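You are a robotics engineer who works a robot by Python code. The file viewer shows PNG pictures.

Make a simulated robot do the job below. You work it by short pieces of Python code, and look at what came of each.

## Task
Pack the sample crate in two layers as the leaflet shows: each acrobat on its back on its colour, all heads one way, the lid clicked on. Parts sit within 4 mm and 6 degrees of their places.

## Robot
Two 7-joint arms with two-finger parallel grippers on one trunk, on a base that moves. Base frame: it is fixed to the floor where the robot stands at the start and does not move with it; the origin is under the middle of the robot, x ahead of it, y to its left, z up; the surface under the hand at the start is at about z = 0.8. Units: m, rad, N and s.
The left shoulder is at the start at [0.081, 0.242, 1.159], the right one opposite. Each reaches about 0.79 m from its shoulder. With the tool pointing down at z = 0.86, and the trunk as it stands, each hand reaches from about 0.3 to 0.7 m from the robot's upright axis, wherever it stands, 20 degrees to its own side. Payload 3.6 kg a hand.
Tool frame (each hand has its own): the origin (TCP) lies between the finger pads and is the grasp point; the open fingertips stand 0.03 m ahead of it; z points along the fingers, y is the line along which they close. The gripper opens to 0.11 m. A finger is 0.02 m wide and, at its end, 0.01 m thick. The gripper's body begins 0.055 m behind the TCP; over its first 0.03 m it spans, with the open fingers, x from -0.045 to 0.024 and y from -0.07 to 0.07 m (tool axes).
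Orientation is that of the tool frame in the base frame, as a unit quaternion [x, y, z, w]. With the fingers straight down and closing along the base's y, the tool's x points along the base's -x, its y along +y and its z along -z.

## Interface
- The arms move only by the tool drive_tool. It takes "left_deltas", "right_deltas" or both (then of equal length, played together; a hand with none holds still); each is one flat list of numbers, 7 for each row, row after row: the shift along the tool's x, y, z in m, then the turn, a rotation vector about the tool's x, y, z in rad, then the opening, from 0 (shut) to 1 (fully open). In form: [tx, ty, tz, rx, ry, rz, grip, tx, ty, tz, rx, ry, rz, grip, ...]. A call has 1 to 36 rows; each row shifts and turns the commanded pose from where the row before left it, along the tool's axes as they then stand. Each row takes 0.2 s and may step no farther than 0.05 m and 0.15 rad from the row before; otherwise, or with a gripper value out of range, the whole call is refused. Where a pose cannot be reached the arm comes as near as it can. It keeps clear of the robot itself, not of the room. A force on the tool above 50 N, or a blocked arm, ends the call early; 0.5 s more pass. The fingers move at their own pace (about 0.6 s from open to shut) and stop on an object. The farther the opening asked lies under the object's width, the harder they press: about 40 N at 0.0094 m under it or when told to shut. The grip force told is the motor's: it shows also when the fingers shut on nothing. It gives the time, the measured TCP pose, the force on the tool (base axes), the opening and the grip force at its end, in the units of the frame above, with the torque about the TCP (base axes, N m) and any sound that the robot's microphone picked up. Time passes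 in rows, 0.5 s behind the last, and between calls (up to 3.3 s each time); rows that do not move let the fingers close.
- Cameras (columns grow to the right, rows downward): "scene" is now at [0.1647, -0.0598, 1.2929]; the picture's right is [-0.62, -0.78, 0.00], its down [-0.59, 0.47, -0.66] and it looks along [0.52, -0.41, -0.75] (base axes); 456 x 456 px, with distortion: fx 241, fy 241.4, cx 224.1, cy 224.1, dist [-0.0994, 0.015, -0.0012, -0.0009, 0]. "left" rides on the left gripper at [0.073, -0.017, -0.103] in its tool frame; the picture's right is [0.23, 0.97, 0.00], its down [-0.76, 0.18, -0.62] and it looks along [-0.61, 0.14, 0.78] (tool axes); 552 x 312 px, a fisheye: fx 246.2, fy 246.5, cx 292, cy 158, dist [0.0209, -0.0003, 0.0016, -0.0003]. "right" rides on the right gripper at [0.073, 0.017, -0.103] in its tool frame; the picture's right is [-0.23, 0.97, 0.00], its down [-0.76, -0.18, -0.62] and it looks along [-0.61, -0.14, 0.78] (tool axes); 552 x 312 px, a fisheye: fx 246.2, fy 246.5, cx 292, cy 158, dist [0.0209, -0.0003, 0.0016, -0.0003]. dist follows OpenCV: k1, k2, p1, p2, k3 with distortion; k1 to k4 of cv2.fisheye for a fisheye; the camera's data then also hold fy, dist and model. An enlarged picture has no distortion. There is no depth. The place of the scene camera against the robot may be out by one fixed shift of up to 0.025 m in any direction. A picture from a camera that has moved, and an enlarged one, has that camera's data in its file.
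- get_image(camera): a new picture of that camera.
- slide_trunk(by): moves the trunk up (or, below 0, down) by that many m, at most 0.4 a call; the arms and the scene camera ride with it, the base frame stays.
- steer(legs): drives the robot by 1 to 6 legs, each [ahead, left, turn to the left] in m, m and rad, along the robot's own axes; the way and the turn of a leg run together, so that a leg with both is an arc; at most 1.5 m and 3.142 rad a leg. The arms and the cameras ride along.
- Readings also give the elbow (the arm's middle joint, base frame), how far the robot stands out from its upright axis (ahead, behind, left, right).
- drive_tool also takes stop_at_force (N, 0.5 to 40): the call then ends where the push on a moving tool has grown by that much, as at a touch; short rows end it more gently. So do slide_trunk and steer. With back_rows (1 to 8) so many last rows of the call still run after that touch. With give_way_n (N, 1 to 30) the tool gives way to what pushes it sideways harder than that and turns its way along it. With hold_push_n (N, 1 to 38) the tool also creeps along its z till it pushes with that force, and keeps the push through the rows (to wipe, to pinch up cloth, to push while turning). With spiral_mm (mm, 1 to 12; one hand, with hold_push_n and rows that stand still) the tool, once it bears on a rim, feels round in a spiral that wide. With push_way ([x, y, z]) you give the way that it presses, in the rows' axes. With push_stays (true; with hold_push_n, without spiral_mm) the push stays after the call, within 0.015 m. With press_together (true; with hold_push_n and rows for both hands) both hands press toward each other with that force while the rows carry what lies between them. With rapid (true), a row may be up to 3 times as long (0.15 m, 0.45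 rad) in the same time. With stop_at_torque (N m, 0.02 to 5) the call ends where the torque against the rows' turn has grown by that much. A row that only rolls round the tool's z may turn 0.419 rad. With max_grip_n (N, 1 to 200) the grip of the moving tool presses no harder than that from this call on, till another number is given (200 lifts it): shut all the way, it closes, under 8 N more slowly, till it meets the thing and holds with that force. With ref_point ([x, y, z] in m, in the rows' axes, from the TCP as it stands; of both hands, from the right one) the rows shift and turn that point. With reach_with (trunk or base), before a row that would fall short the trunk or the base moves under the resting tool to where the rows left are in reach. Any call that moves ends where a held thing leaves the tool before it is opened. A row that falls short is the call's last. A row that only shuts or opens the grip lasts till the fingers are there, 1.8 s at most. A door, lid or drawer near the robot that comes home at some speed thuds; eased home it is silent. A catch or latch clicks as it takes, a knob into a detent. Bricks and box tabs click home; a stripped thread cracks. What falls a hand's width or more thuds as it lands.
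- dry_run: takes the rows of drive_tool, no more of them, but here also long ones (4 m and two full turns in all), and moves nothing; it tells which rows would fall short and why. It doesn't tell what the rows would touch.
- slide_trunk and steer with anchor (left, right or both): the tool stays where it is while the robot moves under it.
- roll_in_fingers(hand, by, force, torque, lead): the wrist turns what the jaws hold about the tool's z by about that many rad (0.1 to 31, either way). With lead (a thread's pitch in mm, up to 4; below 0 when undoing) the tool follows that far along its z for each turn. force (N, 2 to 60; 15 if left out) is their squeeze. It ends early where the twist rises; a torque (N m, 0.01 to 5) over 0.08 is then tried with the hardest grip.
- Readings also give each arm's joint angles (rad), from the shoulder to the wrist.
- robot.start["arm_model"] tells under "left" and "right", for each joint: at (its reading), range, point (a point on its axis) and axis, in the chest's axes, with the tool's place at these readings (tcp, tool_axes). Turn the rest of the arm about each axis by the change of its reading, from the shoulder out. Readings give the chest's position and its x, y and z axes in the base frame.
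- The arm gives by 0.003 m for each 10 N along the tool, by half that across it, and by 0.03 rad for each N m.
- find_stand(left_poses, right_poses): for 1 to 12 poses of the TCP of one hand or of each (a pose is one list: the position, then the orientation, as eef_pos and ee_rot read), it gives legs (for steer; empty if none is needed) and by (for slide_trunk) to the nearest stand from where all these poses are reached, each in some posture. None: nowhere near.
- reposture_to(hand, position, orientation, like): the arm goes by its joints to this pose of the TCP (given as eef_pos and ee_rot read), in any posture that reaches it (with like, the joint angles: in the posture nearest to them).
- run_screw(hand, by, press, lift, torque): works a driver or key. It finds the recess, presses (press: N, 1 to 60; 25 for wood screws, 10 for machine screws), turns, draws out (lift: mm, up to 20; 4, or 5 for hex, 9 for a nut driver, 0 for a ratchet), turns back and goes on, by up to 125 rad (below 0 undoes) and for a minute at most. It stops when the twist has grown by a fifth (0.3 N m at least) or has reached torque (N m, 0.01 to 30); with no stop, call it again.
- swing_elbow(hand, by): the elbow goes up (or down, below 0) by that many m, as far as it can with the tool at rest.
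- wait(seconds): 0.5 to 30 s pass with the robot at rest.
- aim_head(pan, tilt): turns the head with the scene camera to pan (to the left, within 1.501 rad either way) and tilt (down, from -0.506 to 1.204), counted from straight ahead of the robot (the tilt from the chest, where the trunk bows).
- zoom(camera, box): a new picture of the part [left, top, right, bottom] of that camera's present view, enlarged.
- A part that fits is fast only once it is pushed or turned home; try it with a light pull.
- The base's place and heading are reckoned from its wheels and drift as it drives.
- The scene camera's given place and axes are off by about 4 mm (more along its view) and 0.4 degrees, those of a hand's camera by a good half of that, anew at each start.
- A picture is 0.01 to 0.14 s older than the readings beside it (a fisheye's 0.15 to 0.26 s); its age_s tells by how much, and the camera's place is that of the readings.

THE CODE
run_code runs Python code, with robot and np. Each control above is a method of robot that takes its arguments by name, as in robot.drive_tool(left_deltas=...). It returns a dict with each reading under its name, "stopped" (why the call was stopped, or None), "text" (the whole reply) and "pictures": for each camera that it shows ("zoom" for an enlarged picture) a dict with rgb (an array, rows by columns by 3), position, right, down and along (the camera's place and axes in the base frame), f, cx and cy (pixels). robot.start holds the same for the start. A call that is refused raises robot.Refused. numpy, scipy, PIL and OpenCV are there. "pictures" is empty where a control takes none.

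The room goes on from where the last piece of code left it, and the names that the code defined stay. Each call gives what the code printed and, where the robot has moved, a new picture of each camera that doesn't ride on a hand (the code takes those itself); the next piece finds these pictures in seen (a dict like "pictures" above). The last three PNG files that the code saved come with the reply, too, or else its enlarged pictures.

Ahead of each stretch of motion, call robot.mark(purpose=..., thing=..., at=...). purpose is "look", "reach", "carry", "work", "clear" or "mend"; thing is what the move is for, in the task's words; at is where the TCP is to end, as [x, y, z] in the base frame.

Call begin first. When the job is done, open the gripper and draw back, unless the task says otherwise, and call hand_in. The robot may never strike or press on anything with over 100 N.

Request:
begin()

```text
The code runs in /workdir/runs/start0.
time_s: 0.0
left_eef_pos: [0.3432, -0.0558, 1.1318]
left_ee_rot: [0.0, 1.0, 0.001, 0.0]
left_wrist_force: [-0.1, 0.8, 0.7]
left_wrist_torque: [-0.01, 0.03, -0.01]
left_grip_width: 0.1099
left_grasp_force: 0.0
left_joint angles: [2.29, 0.07, -1.562, 1.756, -1.604, 1.838, -2.047]
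left_elbow: [0.3491, 0.2353, 1.3219]
right_eef_pos: [0.3179, -0.4754, 1.1754]
right_ee_rot: [0.0, 1.0, -0.001, 0.001]
right_wrist_force: [0.1, -0.3, 0.3]
right_wrist_torque: [0.01, 0.0, 0.0]
right_grip_width: 0.1104
right_grasp_force: 0.0
right_joint angles: [0.579, 2.3, -0.271, 1.932, 2.861, -1.866, 0.693]
right_elbow: [0.0279, -0.4805, 1.3564]
trunk travel left (down, up): [-0.275, 0.488]
robot x, y, heading: [0.0008, -0.0018, -0.001]
stands out: [0.423, 0.27, 0.304, 0.553]
chest position: [0.0617, 0.0003, 1.1629]
chest axes: [[0.9852, 0.0, -0.1712], [0.0, 1.0, 0.0002], [0.1712, -0.0002, 0.9852]]
head pan, tilt: [-0.67, 0.848]
at 0 s; pictures: scene
```

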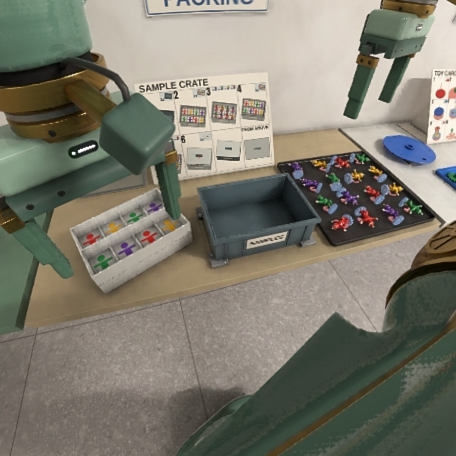

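```python
import json
from PIL import Image
print(robot.start.keys())
print({k:v for k,v in robot.start['pictures']['scene'].items() if k!='rgb'})
print(robot.start['arm_model'])
z=robot.zoom(camera='scene',box=[130,60,290,190]); print(z['text'])
z2=robot.zoom(camera='scene',box=[270,130,450,260])
z3=robot.zoom(camera='scene',box=[50,170,210,310])
print(z['pictures']['zoom']['rgb'].shape)
```

```text
dict_keys(['stopped', 'text', 'time_s', 'left_eef_pos', 'left_ee_rot', 'left_wrist_force', 'left_wrist_torque', 'left_grip_width', 'left_grasp_force', 'left_joint angles', 'left_elbow', 'right_eef_pos', 'right_ee_rot', 'right_wrist_force', 'right_wrist_torque', 'right_grip_width', 'right_grasp_force', 'right_joint angles', 'right_elbow', 'trunk travel left (down, up)', 'robot x, y, heading', 'stands out', 'chest position', 'chest axes', 'head pan, tilt', 'pictures', 'arm_model'])
{'position': array([ 0.1647, -0.0598,  1.2929]), 'right': array([-6.217e-01, -7.833e-01,  1.000e-04]), 'down': array([-0.5875,  0.4662, -0.6615]), 'along': array([ 0.5181, -0.4113, -0.75  ]), 'f': 241.0, 'cx': 224.1, 'cy': 224.1, 'fy': 241.4, 'dist': array([-0.0994,  0.015 , -0.0012, -0.0009,  0.    ]), 'model': 'radial', 'age_s': 0.118}
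{'left': {'at': [2.2904, 0.06964, -1.56277, 1.7551, -1.60413, 1.83748, -2.04692], 'range': [[-1.15192, 2.96706], [-0.40143, 2.56563], [-2.56563, 2.56563], [0.03491, 2.51327], [-2.86234, 2.86234], [-2.86234, 2.86234], [-3.00197, 3.00197]], 'point': [[0.0195, 0.1739, 0.0002], [0.0195, 0.242, 0.0001], [0.0897, 0.2485, 0.0617], [0.2548, 0.2347, 0.2069], [0.2682, 0.1398, 0.2196], [0.2503, -0.0548, 0.2061], [0.2597, -0.0548, 0.1519]], 'axis': [[0.0, -1.0, 0.0002], [-0.6594, 0.0002, 0.7518], [-0.75, -0.0698, -0.6578], [0.6598, -0.0082, -0.7514], [0.0912, 0.9934, 0.0693], [0.6721, 0.3982, 0.6243], [-0.1709, -0.0002, 0.9853]], 'slides': [False, False, False, False, False, False, False], 'tcp': [0.2828, -0.0548, 0.0189], 'tool_axes': [[-0.9853, -0.0018, -0.1709], [-0.0018, 1.0, -0.0001], [0.1709, 0.0002, -0.9853]]}, 'right': {'at': [0.57893, 2.29947, -0.26983, 1.93243, 2.8599, -1.86646, 0.69272], 'range': [[-1.15192, 2.96706], [-0.40143, 2.56563], [-2.56563, 2.56563], [0.03491, 2.51327], [-2.86234, 2.86234], [-2.86234, 2.86234], [-3.00197, 3.00197]], 'point': [[0.0195, -0.1734, 0.0002], [0.0195, -0.2415, 0.0003], [-0.0147, -0.3113, 0.0524], [-0.0676, -0.4793, 0.1847], [0.0227, -0.4925, 0.2166], [0.2156, -0.4733, 0.2442], [0.2251, -0.4735, 0.19]], 'axis': [[0.0, -1.0, 0.0002], [-0.8368, -0.0001, -0.5475], [-0.3646, -0.7459, 0.5574], [-0.1706, 0.642, 0.7475], [0.9852, 0.0979, 0.1408], [0.6306, -0.6681, -0.3951], [0.1732, -0.0028, -0.9849]], 'slides': [False, False, False, False, False, False, False], 'tcp': [0.2485, -0.4738, 0.057], 'tool_axes': [[-0.9849, 0.0006, -0.1732], [0.0011, 1.0, -0.0026], [0.1732, -0.0028, -0.9849]]}}
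2.69 times; it has an f, cx and cy of its own
(456, 456, 3)
at 0 s; pictures: 002_zoom.png, 003_zoom.png, 004_zoom.png
```

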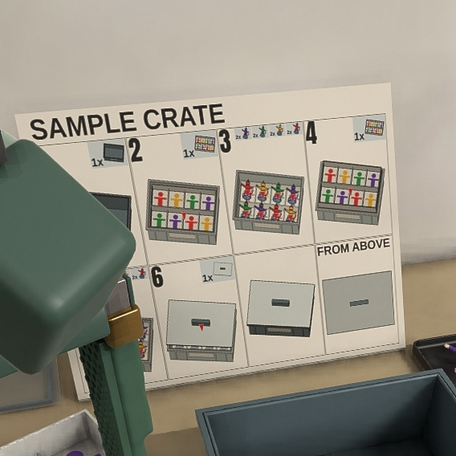

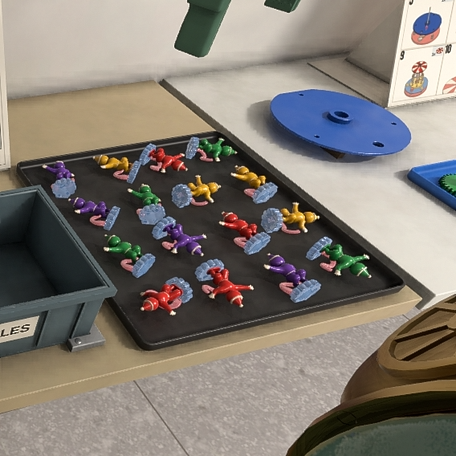

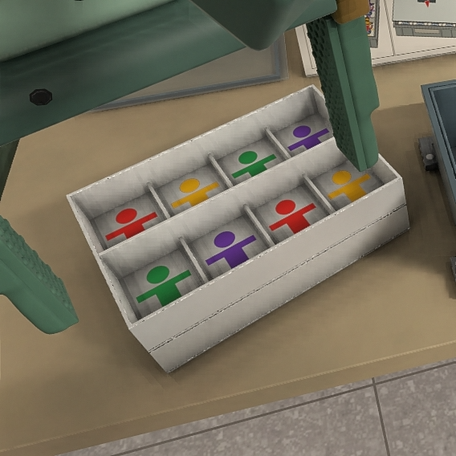

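```python
import cv2
def save(p,name,scale=1):
    im=Image.fromarray(p['rgb'] if isinstance(p,dict) else p)
    if scale!=1: im=im.resize((int(im.width*scale),int(im.height*scale)),Image.LANCZOS)
    im.save(name)
def Z(box,cam='scene'):
    return robot.zoom(camera=cam,box=[int(b) for b in box])['pictures']['zoom']
L0=robot.get_image(camera='left')['pictures']['left']
R0=robot.get_image(camera='right')['pictures']['right']
save(L0,'L0.png',2);save(R0,'R0.png',2)
a=Z([170,85,246,161]); b=Z([200,85,276,161])
save(np.hstack([a['rgb'],b['rgb']]),'leaf.png',1.7)
```

```text
at 0 s; pictures: L0.png, R0.png, leaf.png
```

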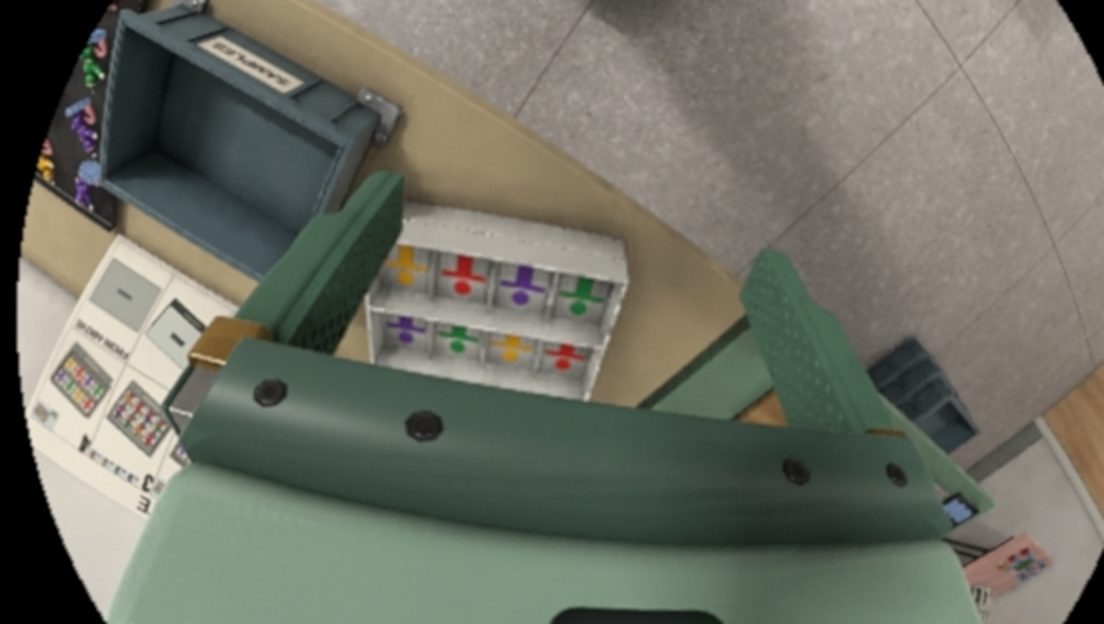

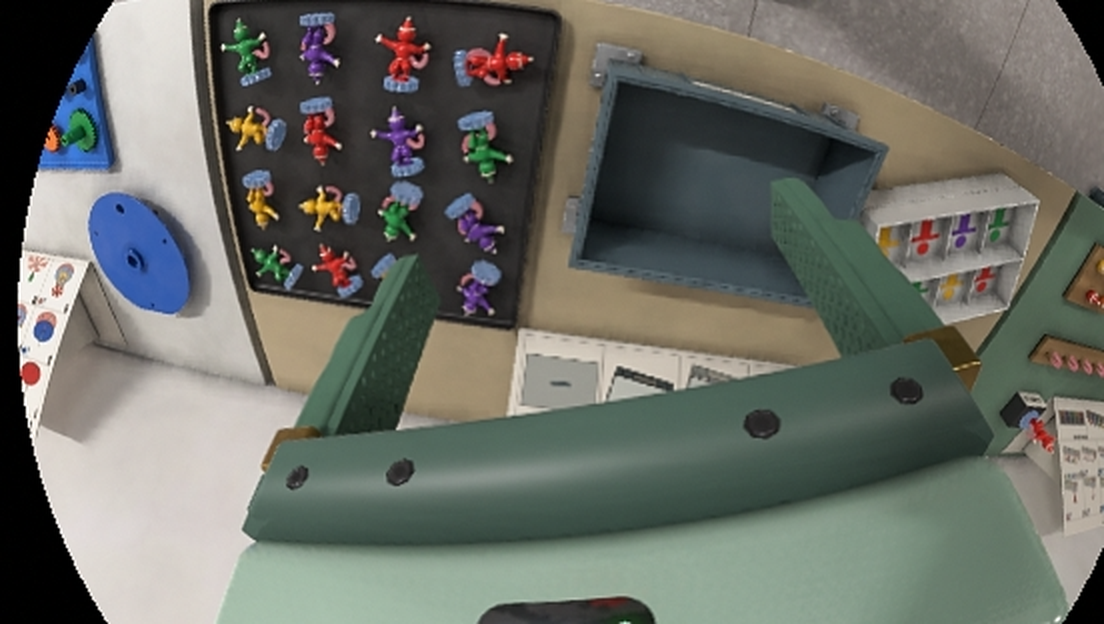

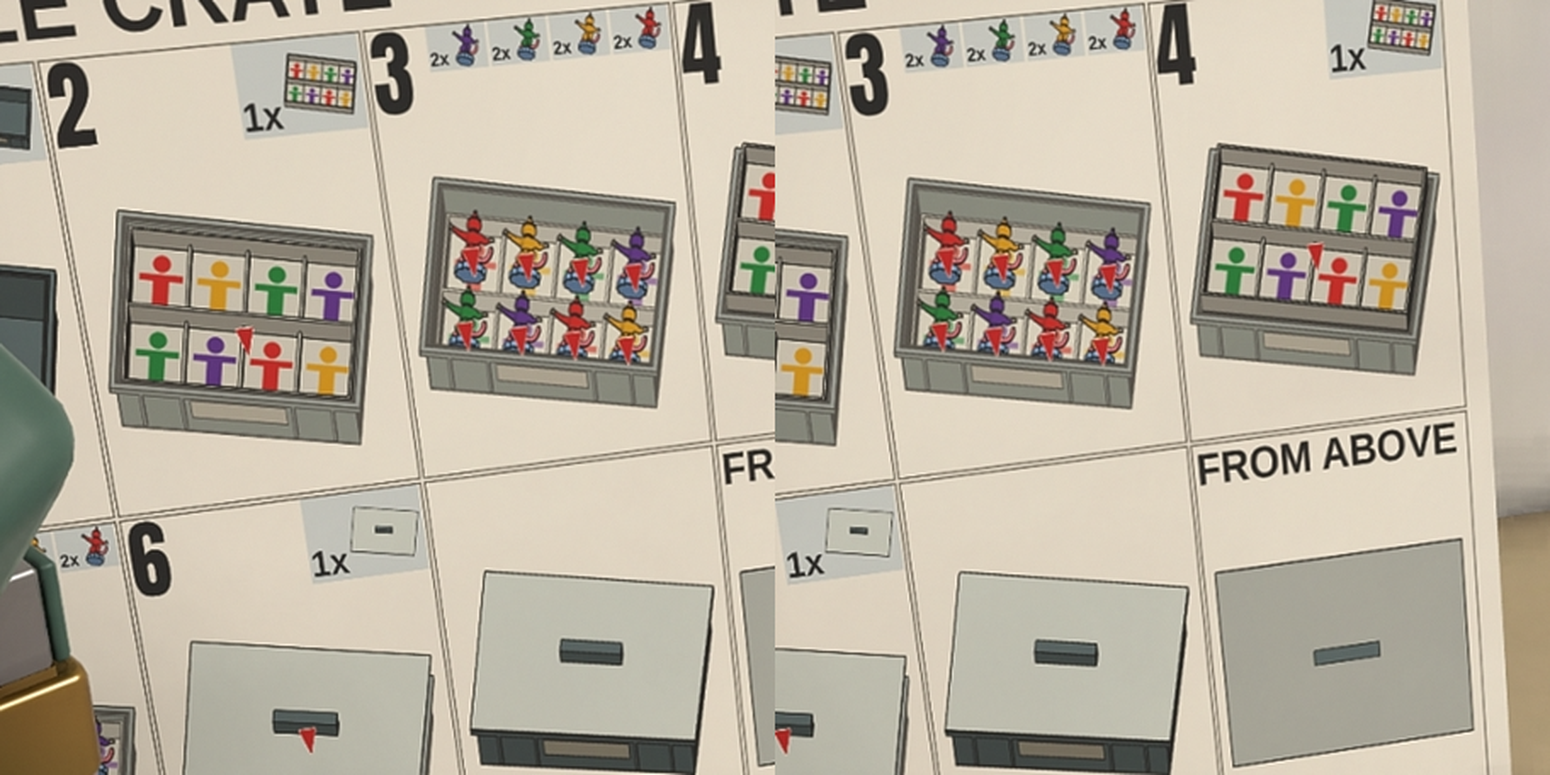

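```python
a=Z([100,0,200,90],'right'); b=Z([185,0,285,90],'right'); c=Z([105,75,205,165],'right'); d=Z([180,75,280,165],'right')
print(a['rgb'].shape,{k:v for k,v in a.items() if k!='rgb'})
save(np.vstack([np.hstack([a['rgb'],b['rgb']]),np.hstack([c['rgb'],d['rgb']])]),'acro.png',1.5)
a=Z([205,93,243,131]); save(a,'leaf3.png',2)
```

```text
(552, 552, 3) {'position': array([ 0.2444, -0.4578,  1.2776]), 'right': array([ 0.2281,  0.9736, -0.003 ]), 'down': array([ 0.7605, -0.1763,  0.625 ]), 'along': array([ 0.608 , -0.1448, -0.7807]), 'f': 715.3, 'cx': 838.7, 'cy': 726.5, 'age_s': 0.218}
at 0 s; pictures: acro.png, leaf3.png
```

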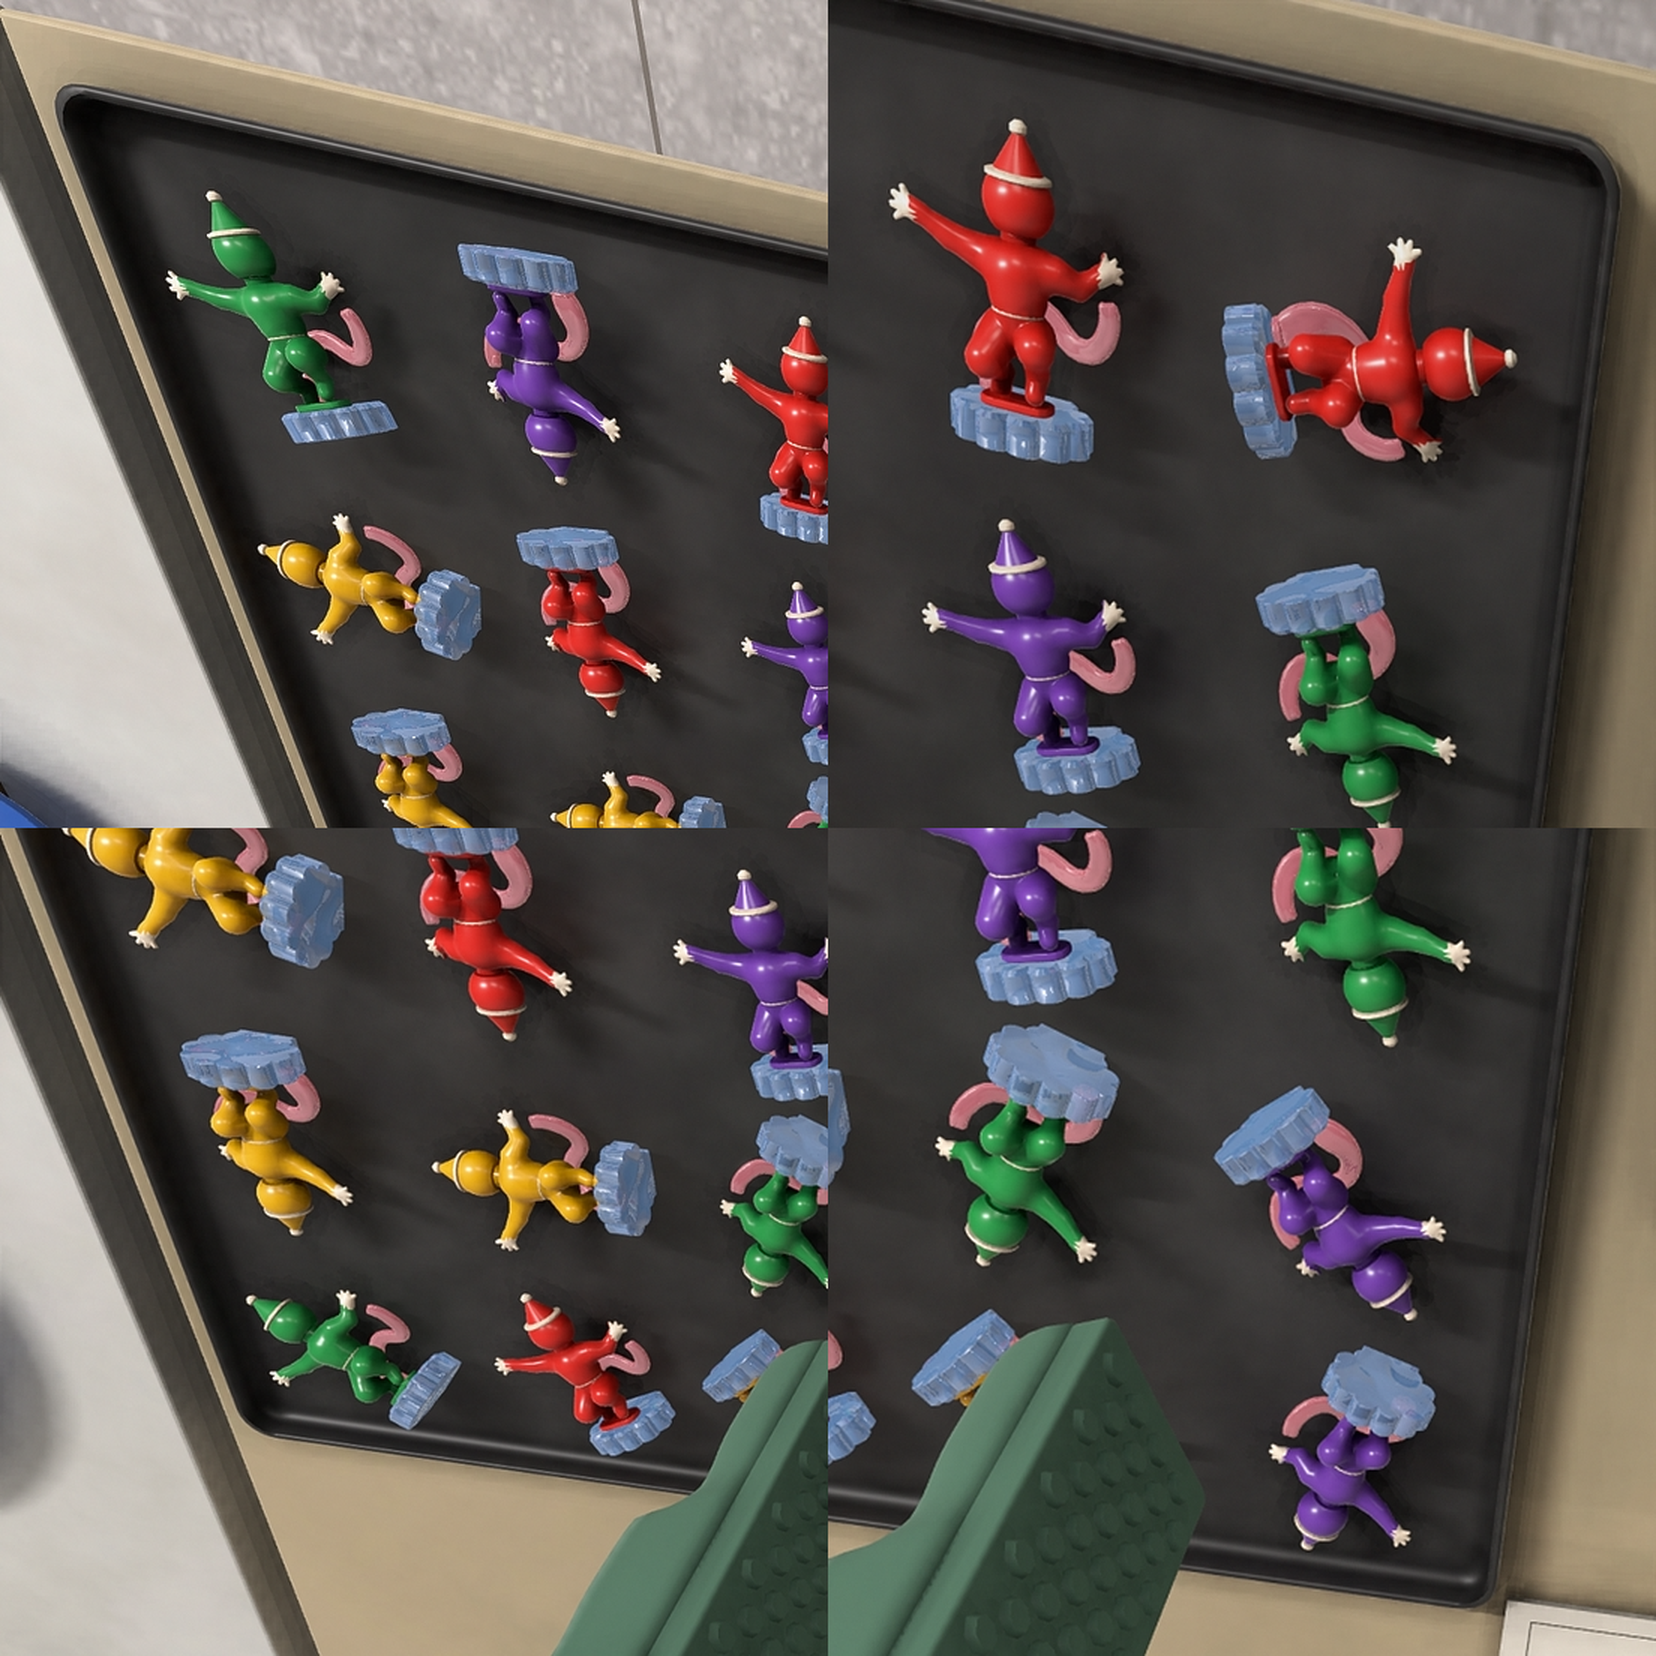

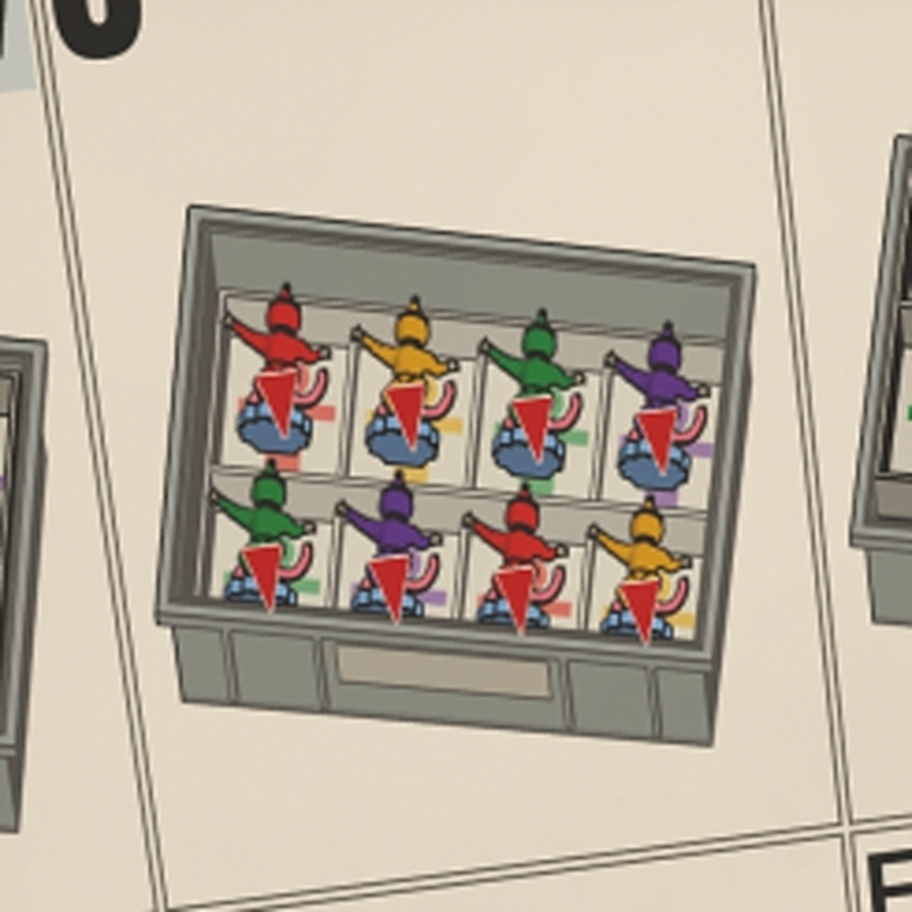

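```python
from scipy.spatial.transform import Rotation as Rot
from PIL import ImageDraw
def proj(p,X):
    X=np.asarray(X,float); d=X-p['position']
    x=d@p['right']; y=d@p['down']; z=d@p['along']
    f=p['f']; fy=p.get('fy',f); m=p.get('model')
    if m is None or 'dist' not in p:
        return np.stack([f*x/z+p['cx'],fy*y/z+p['cy']],-1)
    k=p['dist']
    if m=='radial':
        a=x/z;b=y/z;r2=a*a+b*b; s=1+k[0]*r2+k[1]*r2**2+k[4]*r2**3
        return np.stack([f*(a*s+2*k[2]*a*b+k[3]*(r2+2*a*a))+p['cx'],fy*(b*s+k[2]*(r2+2*b*b)+2*k[3]*a*b)+p['cy']],-1)
    r=np.hypot(x,y)+1e-12; t=np.arctan2(r,z); td=t*(1+k[0]*t**2+k[1]*t**4+k[2]*t**6+k[3]*t**8)
    return np.stack([f*td*x/r+p['cx'],fy*td*y/r+p['cy']],-1)
def ray(p,uv):
    f=p['f']; fy=p.get('fy',f); m=p.get('model')
    K=np.array([[f,0,p['cx']],[0,fy,p['cy']],[0,0,1.]])
    uv=np.array(uv,float).reshape(1,1,2)
    if m is None or 'dist' not in p: a,b=(uv[0,0,0]-p['cx'])/f,(uv[0,0,1]-p['cy'])/fy
    elif m=='radial': a,b=cv2.undistortPoints(uv,K,np.array(p['dist']))[0,0]
    else: a,b=cv2.fisheye.undistortPoints(uv,K,np.array(p['dist']))[0,0]
    d=a*p['right']+b*p['down']+p['along']; return d/np.linalg.norm(d)
def onz(p,uv,z):
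    d=ray(p,uv); return p['position']+d*(z-p['position'][2])/d[2]
def tri(*obs):
    A=np.zeros((3,3));b=np.zeros(3)
    for p,uv in obs:
        d=ray(p,uv); M=np.eye(3)-np.outer(d,d); A+=M; b+=M@p['position']
    X=np.linalg.solve(A,b)
    return X,[round(float(np.linalg.norm(np.cross(X-p['position'],ray(p,uv))))*1000,1) for p,uv in obs]
np.set_printoptions(precision=4,suppress=True,linewidth=160)
print(L0.get('model'),R0.get('model'))
Sc=Z([190,160,330,280]); Rc=Z([280,10,450,160],'right'); Lc=Z([40,0,210,150],'left')
save(Sc,'Sc.png',2);save(Rc,'Rc.png',2);save(Lc,'Lc.png',2)
```

```text
fisheye fisheye
at 0 s; pictures: Sc.png, Rc.png, Lc.png
```

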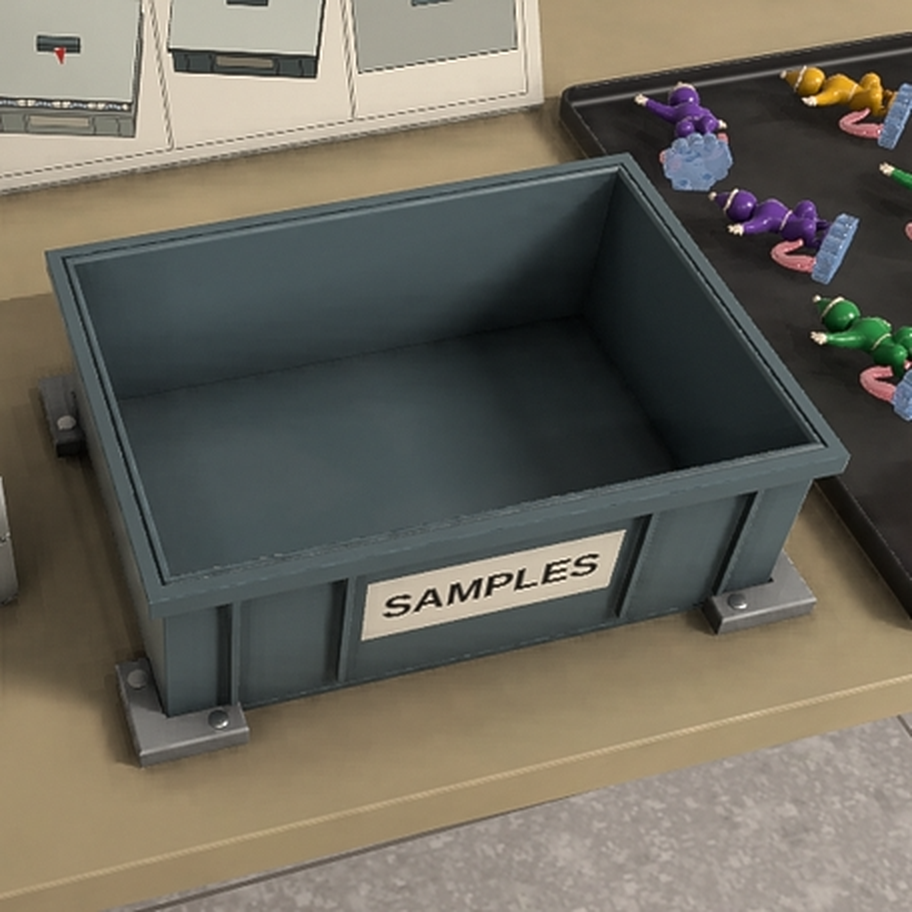

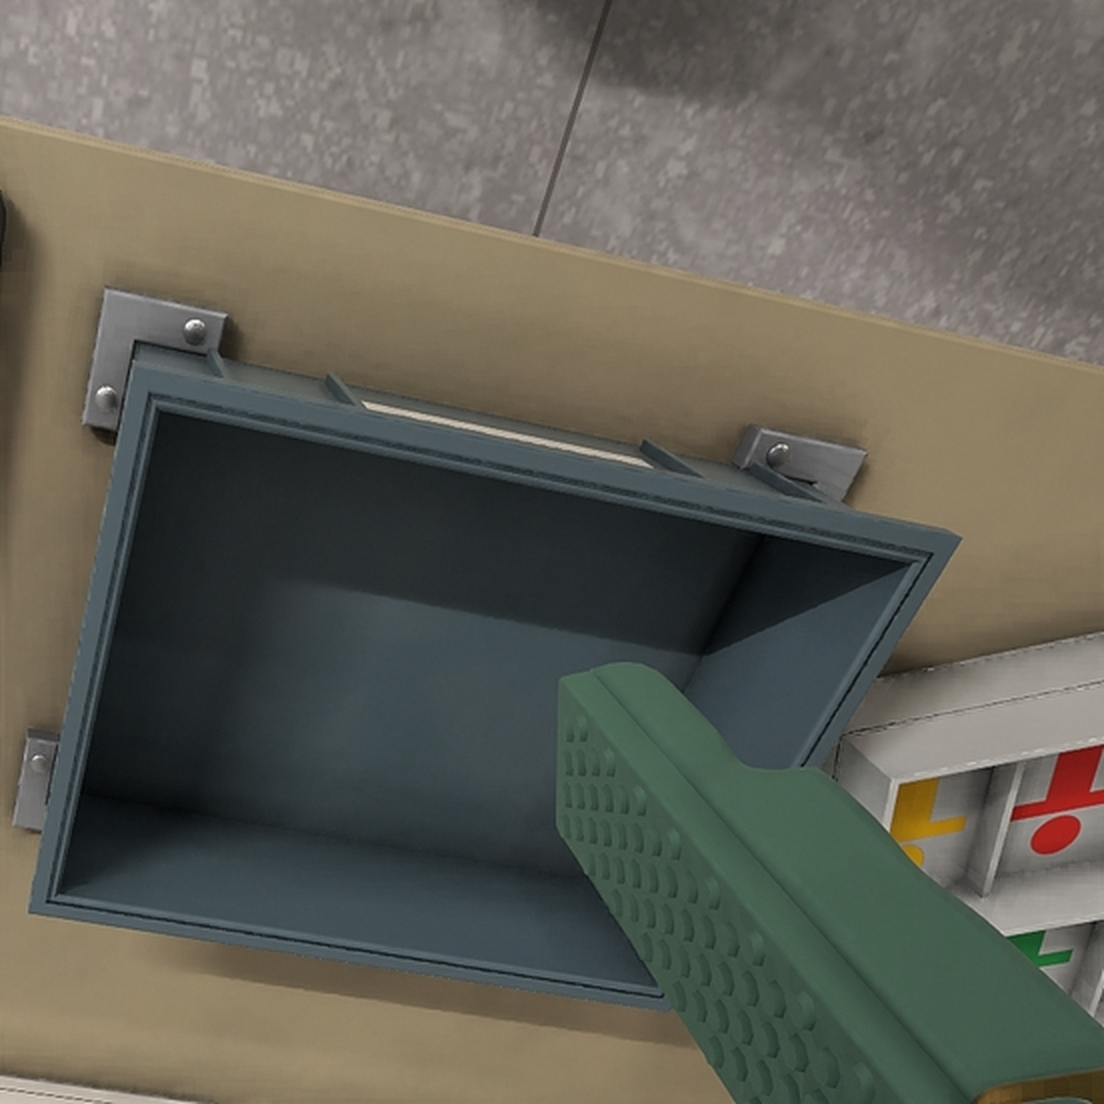

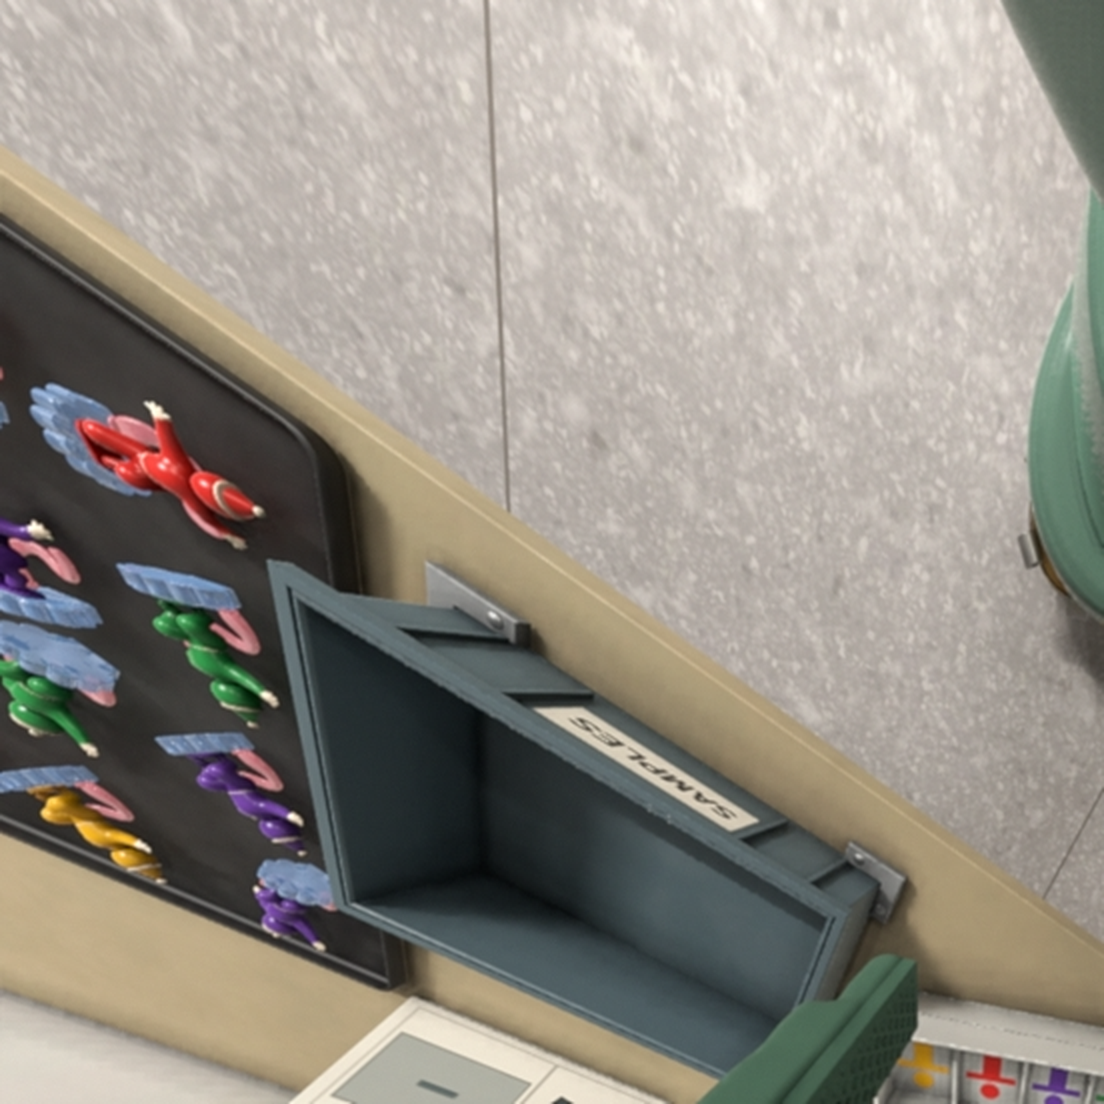

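```python
def h(u,v,s=2): return ((u+.5)/s-.5,(v+.5)/s-.5)
obs={'FR':[(Sc,h(849,455)),(Rc,h(132,360)),(Lc,h(268,561))],
'FL':[(Sc,h(150,601)),(Rc,h(961,537)),(Lc,h(850,912))],
'BR':[(Sc,h(629,153)),(Rc,h(30,911)),(Lc,h(336,905))],
'scrR':[(Sc,h(738,601)),(Rc,h(195,331)),(Lc,h(495,620))],
'scrL':[(Sc,h(219,719)),(Rc,h(778,453)),(Lc,h(859,858))]}
for k,o in obs.items():
    print(k,tri(*o),'hands',tri(*o[1:]))
print(onz(Sc,h(46,251),0.88))
```

```text
FR (array([ 0.3104, -0.4559,  0.8971]), [1.3, 0.9, 2.0]) hands (array([ 0.3102, -0.4559,  0.8956]), [1.3, 1.3])
FL (array([ 0.4114, -0.2218,  0.8973]), [5.5, 3.3, 6.5]) hands (array([ 0.4136, -0.2184,  0.8918]), [3.5, 3.5])
BR (array([ 0.4786, -0.5289,  0.8961]), [2.2, 3.1, 2.1]) hands (array([ 0.48  , -0.5287,  0.8951]), [2.3, 2.3])
scrR (array([ 0.3184, -0.4337,  0.8218]), [2.1, 2.5, 3.7]) hands (array([ 0.3186, -0.4335,  0.819 ]), [2.8, 2.8])
scrL (array([ 0.4007, -0.2427,  0.822 ]), [4.4, 3.0, 5.5]) hands (array([ 0.4024, -0.2401,  0.8167]), [3.2, 3.2])
[ 0.5947 -0.3096  0.88  ]
at 0 s; pictures: none, as the robot has not moved
```

```python
Li=Z([175,85,325,215],'left'); Ri=Z([420,75,530,175],'right'); Si=Z([60,170,200,305])
save(Li,'Li.png',2);save(Ri,'Ri.png',2);save(Si,'Si.png',2.5)
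```

```text
at 0 s; pictures: Li.png, Ri.png, Si.png
```

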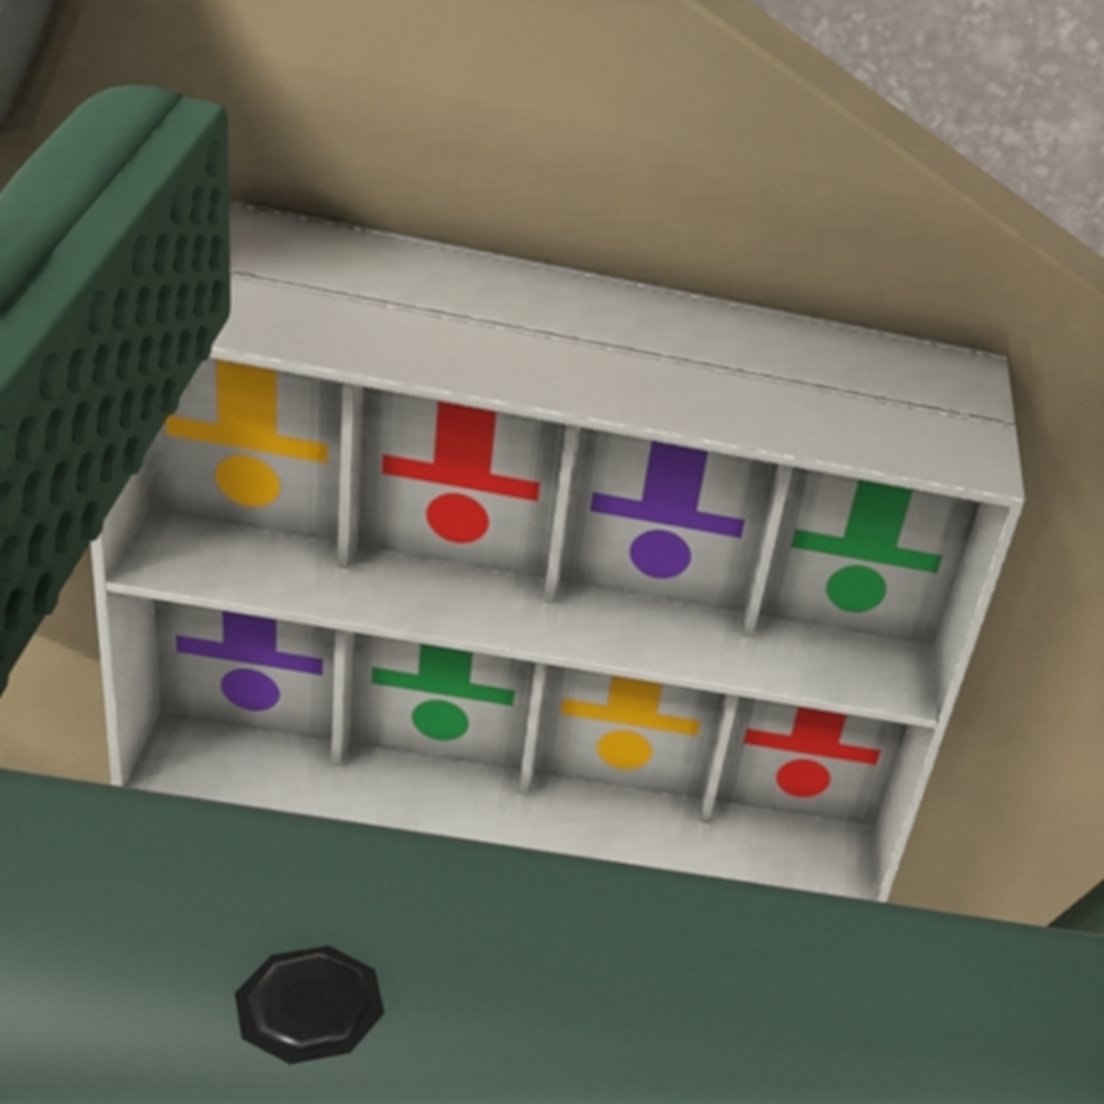

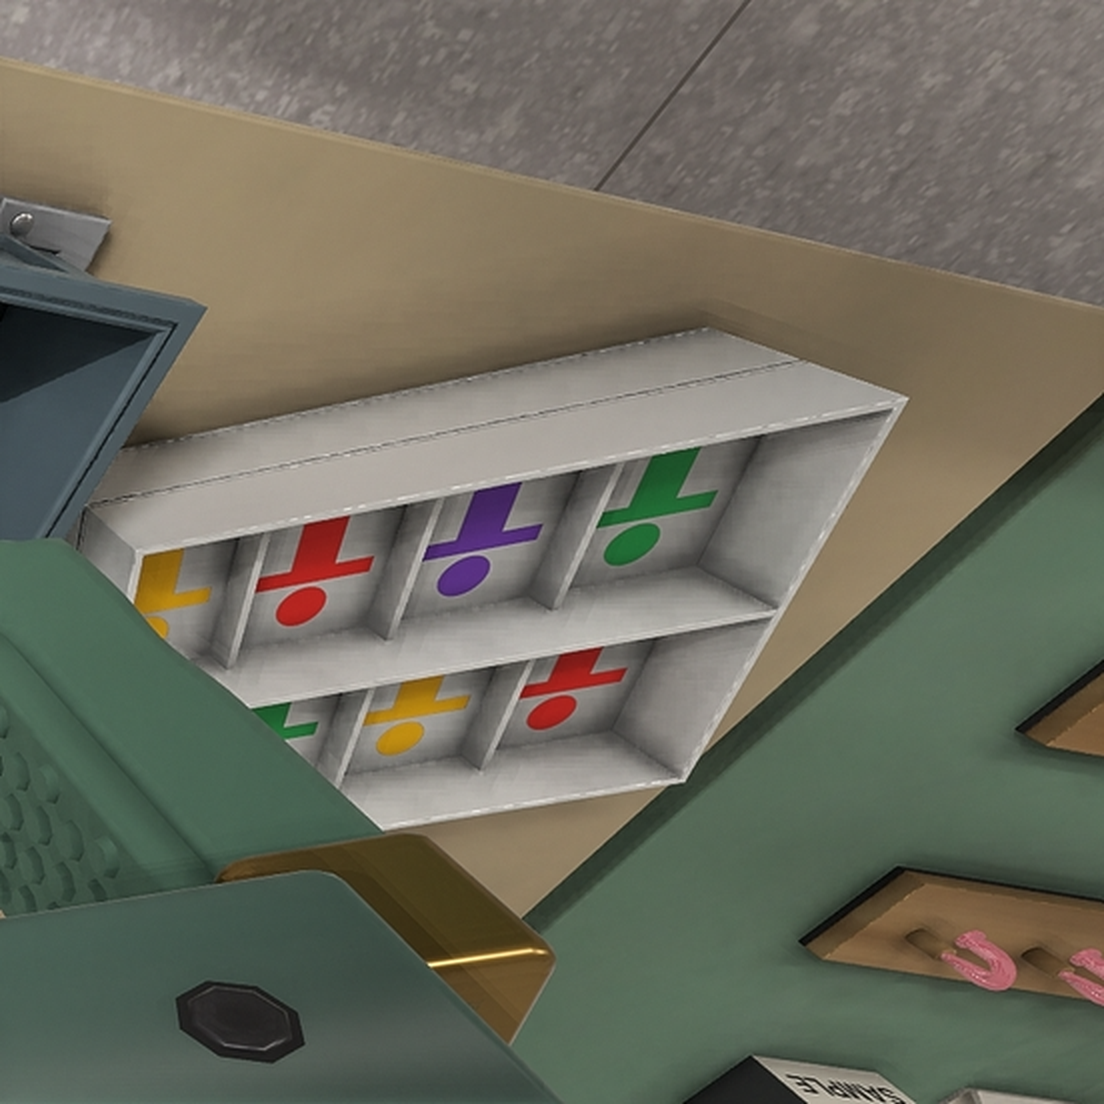

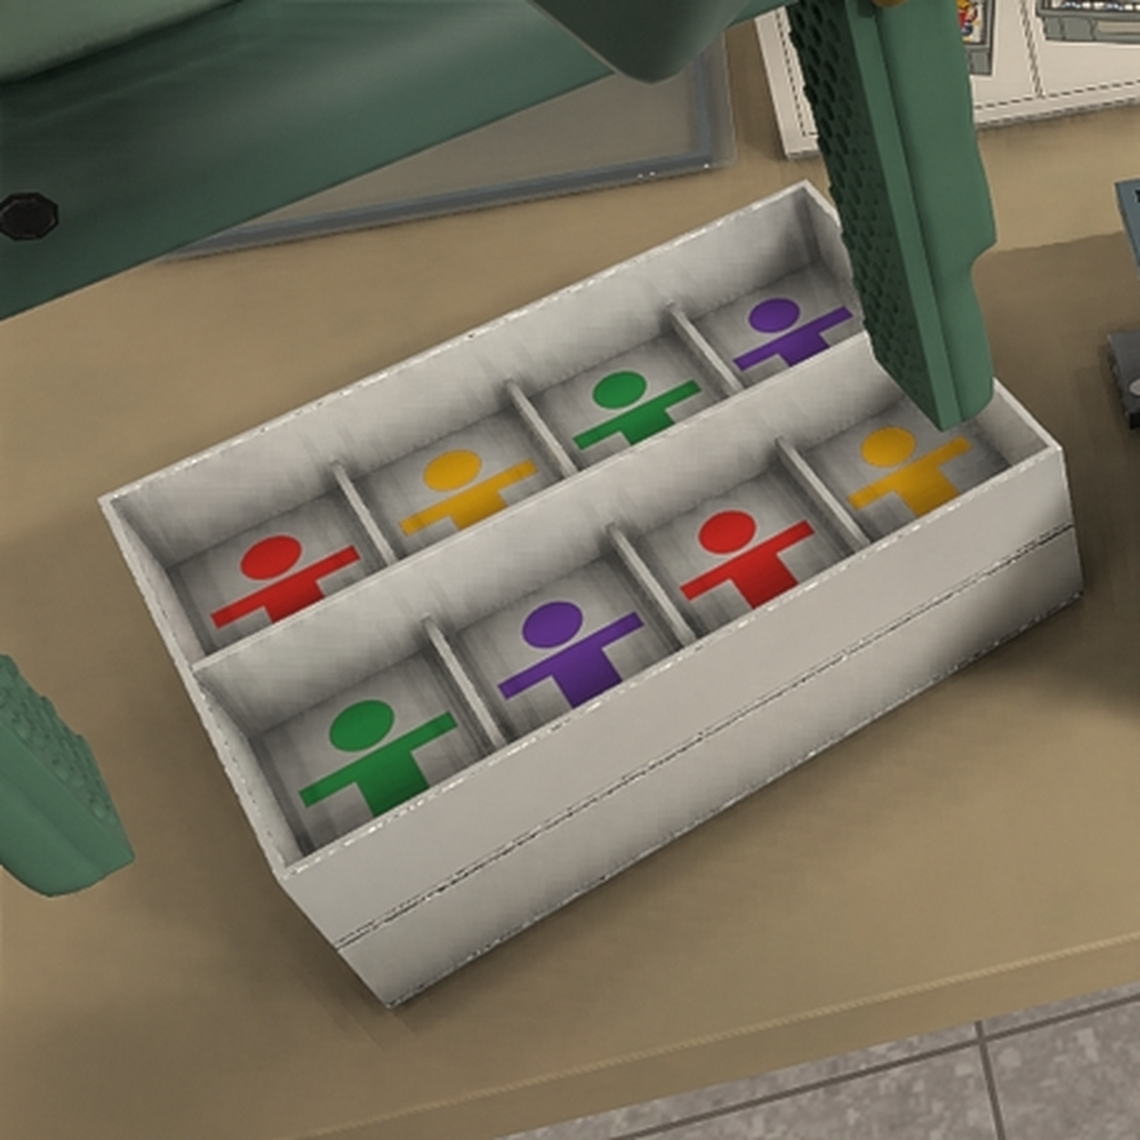

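```python
def centroid(p,uv,r=25,tol=45):
    im=p['rgb'].astype(float); u,v=int(round(uv[0])),int(round(uv[1]))
    c=im[v-1:v+2,u-1:u+2].reshape(-1,3).mean(0)
    m=(np.linalg.norm(im-c,axis=2)<tol).astype(np.uint8)
    n,lab=cv2.connectedComponents(m,connectivity=4); mm=lab==lab[v,u]
    ys,xs=np.nonzero(mm); return (xs.mean(),ys.mean()),mm.sum()
OBS=[]  # (cam, pic, name, uv)
def add(cam,p,name,uv): OBS.append((cam,p,name,np.array(uv,float)))
for k,o in obs.items():
    for cam,(p,uv) in zip(['scene','right','left'],o): add(cam,p,'cr_'+k,uv)
add('scene',Sc,'cr_BL',h(46,251))
# heads: f=front row, b=back row, index from left
for nm,uv in dict(f3=(248,480),f2=(457,517),f1=(660,553),f0=(856,588),b3=(250,689),b2=(440,720),b1=(624,750),b0=(803,778)).items():
    c,n=centroid(Li,h(*uv)); add('left',Li,'hd_'+nm,c); print(nm,c,n)
for nm,uv in dict(f2=(301,606),f1=(463,575),f0=(632,544),b1=(400,738),b0=(552,712)).items():
    c,n=centroid(Ri,h(*uv)); add('right',Ri,'hd_'+nm,c); print(nm,c,n)
for nm,uv in dict(f3=(887,447),f2=(726,532),f1=(553,625),f0=(361,725),b3=(773,315),b2=(619,390),b1=(452,470),b0=(271,557)).items():
    c,n=centroid(Si,h(*uv,2.5)); add('scene',Si,'hd_'+nm,c); print(nm,c,n)
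add('left',Li,'in_FL',h(1024,498));add('left',Li,'in_BL',h(886,901));add('left',Li,'in_BR',h(114,786));add('left',Li,'in_FLb',h(1007,356))
add('right',Ri,'in_FL',h(908,398));add('right',Ri,'in_BL',h(685,782));add('right',Ri,'in_FR',h(135,549));add('right',Ri,'in_FLb',h(709,327))
add('scene',Si,'in_FL',h(281,880,2.5));add('scene',Si,'in_BL',h(98,497,2.5));add('scene',Si,'in_FR',h(1062,447,2.5));add('scene',Si,'in_BR',h(807,179,2.5));add('scene',Si,'in_FLb',h(391,1008,2.5))
names=sorted(set(o[2] for o in OBS))
for n in names:
    o=[(a[1],a[3]) for a in OBS if a[2]==n]
    if len(o)>1: print(n,*tri(*o))
Ra=Z([100,0,285,165],'right'); Sa=Z([275,135,440,255]); La=Z([10,10,80,120],'left')
save(Ra,'Ra.png',2.5);save(Sa,'Sa.png',3)
```

```text
f3 (np.float64(123.44290657439447), np.float64(239.94290657439447)) 578
f2 (np.float64(228.30363636363637), np.float64(258.60545454545456)) 550
f1 (np.float64(329.595406360424), np.float64(276.6713780918728)) 566
f0 (np.float64(427.67692307692306), np.float64(294.03846153846155)) 520
b3 (np.float64(124.13807531380753), np.float64(344.4853556485356)) 478
b2 (np.float64(219.75242718446603), np.float64(359.72330097087377)) 412
b1 (np.float64(311.79234972677597), np.float64(374.3688524590164)) 366
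b0 (np.float64(401.17857142857144), np.float64(388.64285714285717)) 364
f2 (np.float64(150.12374581939798), np.float64(302.46153846153845)) 299
f1 (np.float64(231.4630681818182), np.float64(287.48295454545456)) 352
f0 (np.float64(315.36772486772486), np.float64(271.81481481481484)) 378
b1 (np.float64(199.48017621145374), np.float64(368.6563876651982)) 227
b0 (np.float64(275.6219512195122), np.float64(355.5365853658537)) 246
f3 (np.float64(354.73799126637556), np.float64(178.4934497816594)) 229
f2 (np.float64(290.588679245283), np.float64(212.61132075471698)) 265
f1 (np.float64(220.44744744744744), np.float64(249.54054054054055)) 333
f0 (np.float64(144.12271540469973), np.float64(289.73629242819845)) 383
b3 (np.float64(309.4318181818182), np.float64(125.59545454545454)) 220
b2 (np.float64(247.23788546255506), np.float64(155.51101321585904)) 227
b1 (np.float64(180.4848484848485), np.float64(187.7792207792208)) 231
b0 (np.float64(107.95357142857142), np.float64(222.80357142857142)) 280
cr_BR [ 0.4786 -0.5289  0.8961] [2.2, 3.1, 2.1]
cr_FL [ 0.4114 -0.2218  0.8973] [5.5, 3.3, 6.5]
cr_FR [ 0.3104 -0.4559  0.8971] [1.3, 0.9, 2.0]
cr_scrL [ 0.4007 -0.2427  0.822 ] [4.4, 3.0, 5.5]
cr_scrR [ 0.3184 -0.4337  0.8218] [2.1, 2.5, 3.7]
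hd_b0 [ 0.6399 -0.0175  0.8523] [7.3, 3.8, 6.6]
hd_b1 [ 0.6412 -0.0747  0.8515] [6.9, 3.7, 6.4]
hd_b2 [ 0.5819 -0.1229  0.9076] [5.5, 5.5]
hd_b3 [ 0.6338 -0.1875  0.857 ] [5.5, 5.5]
hd_f0 [ 0.5611 -0.0182  0.8528] [7.4, 3.5, 6.5]
hd_f1 [ 0.5619 -0.0752  0.8522] [6.8, 3.5, 6.3]
hd_f2 [ 0.5626 -0.1324  0.8515] [6.3, 3.4, 6.0]
hd_f3 [ 0.5582 -0.1884  0.8547] [5.3, 5.3]
in_BL [0.6571 0.0125 0.8858] [9.0, 4.9, 7.1]
in_BR [ 0.6671 -0.2223  0.8751] [5.7, 5.7]
in_FL [0.497  0.0105 0.8876] [8.1, 3.7, 6.8]
in_FLb [0.4969 0.0108 0.8161] [8.1, 3.8, 6.7]
in_FR [ 0.4977 -0.2236  0.89  ] [2.3, 2.3]
at 0 s; pictures: Ra.png, Sa.png
```

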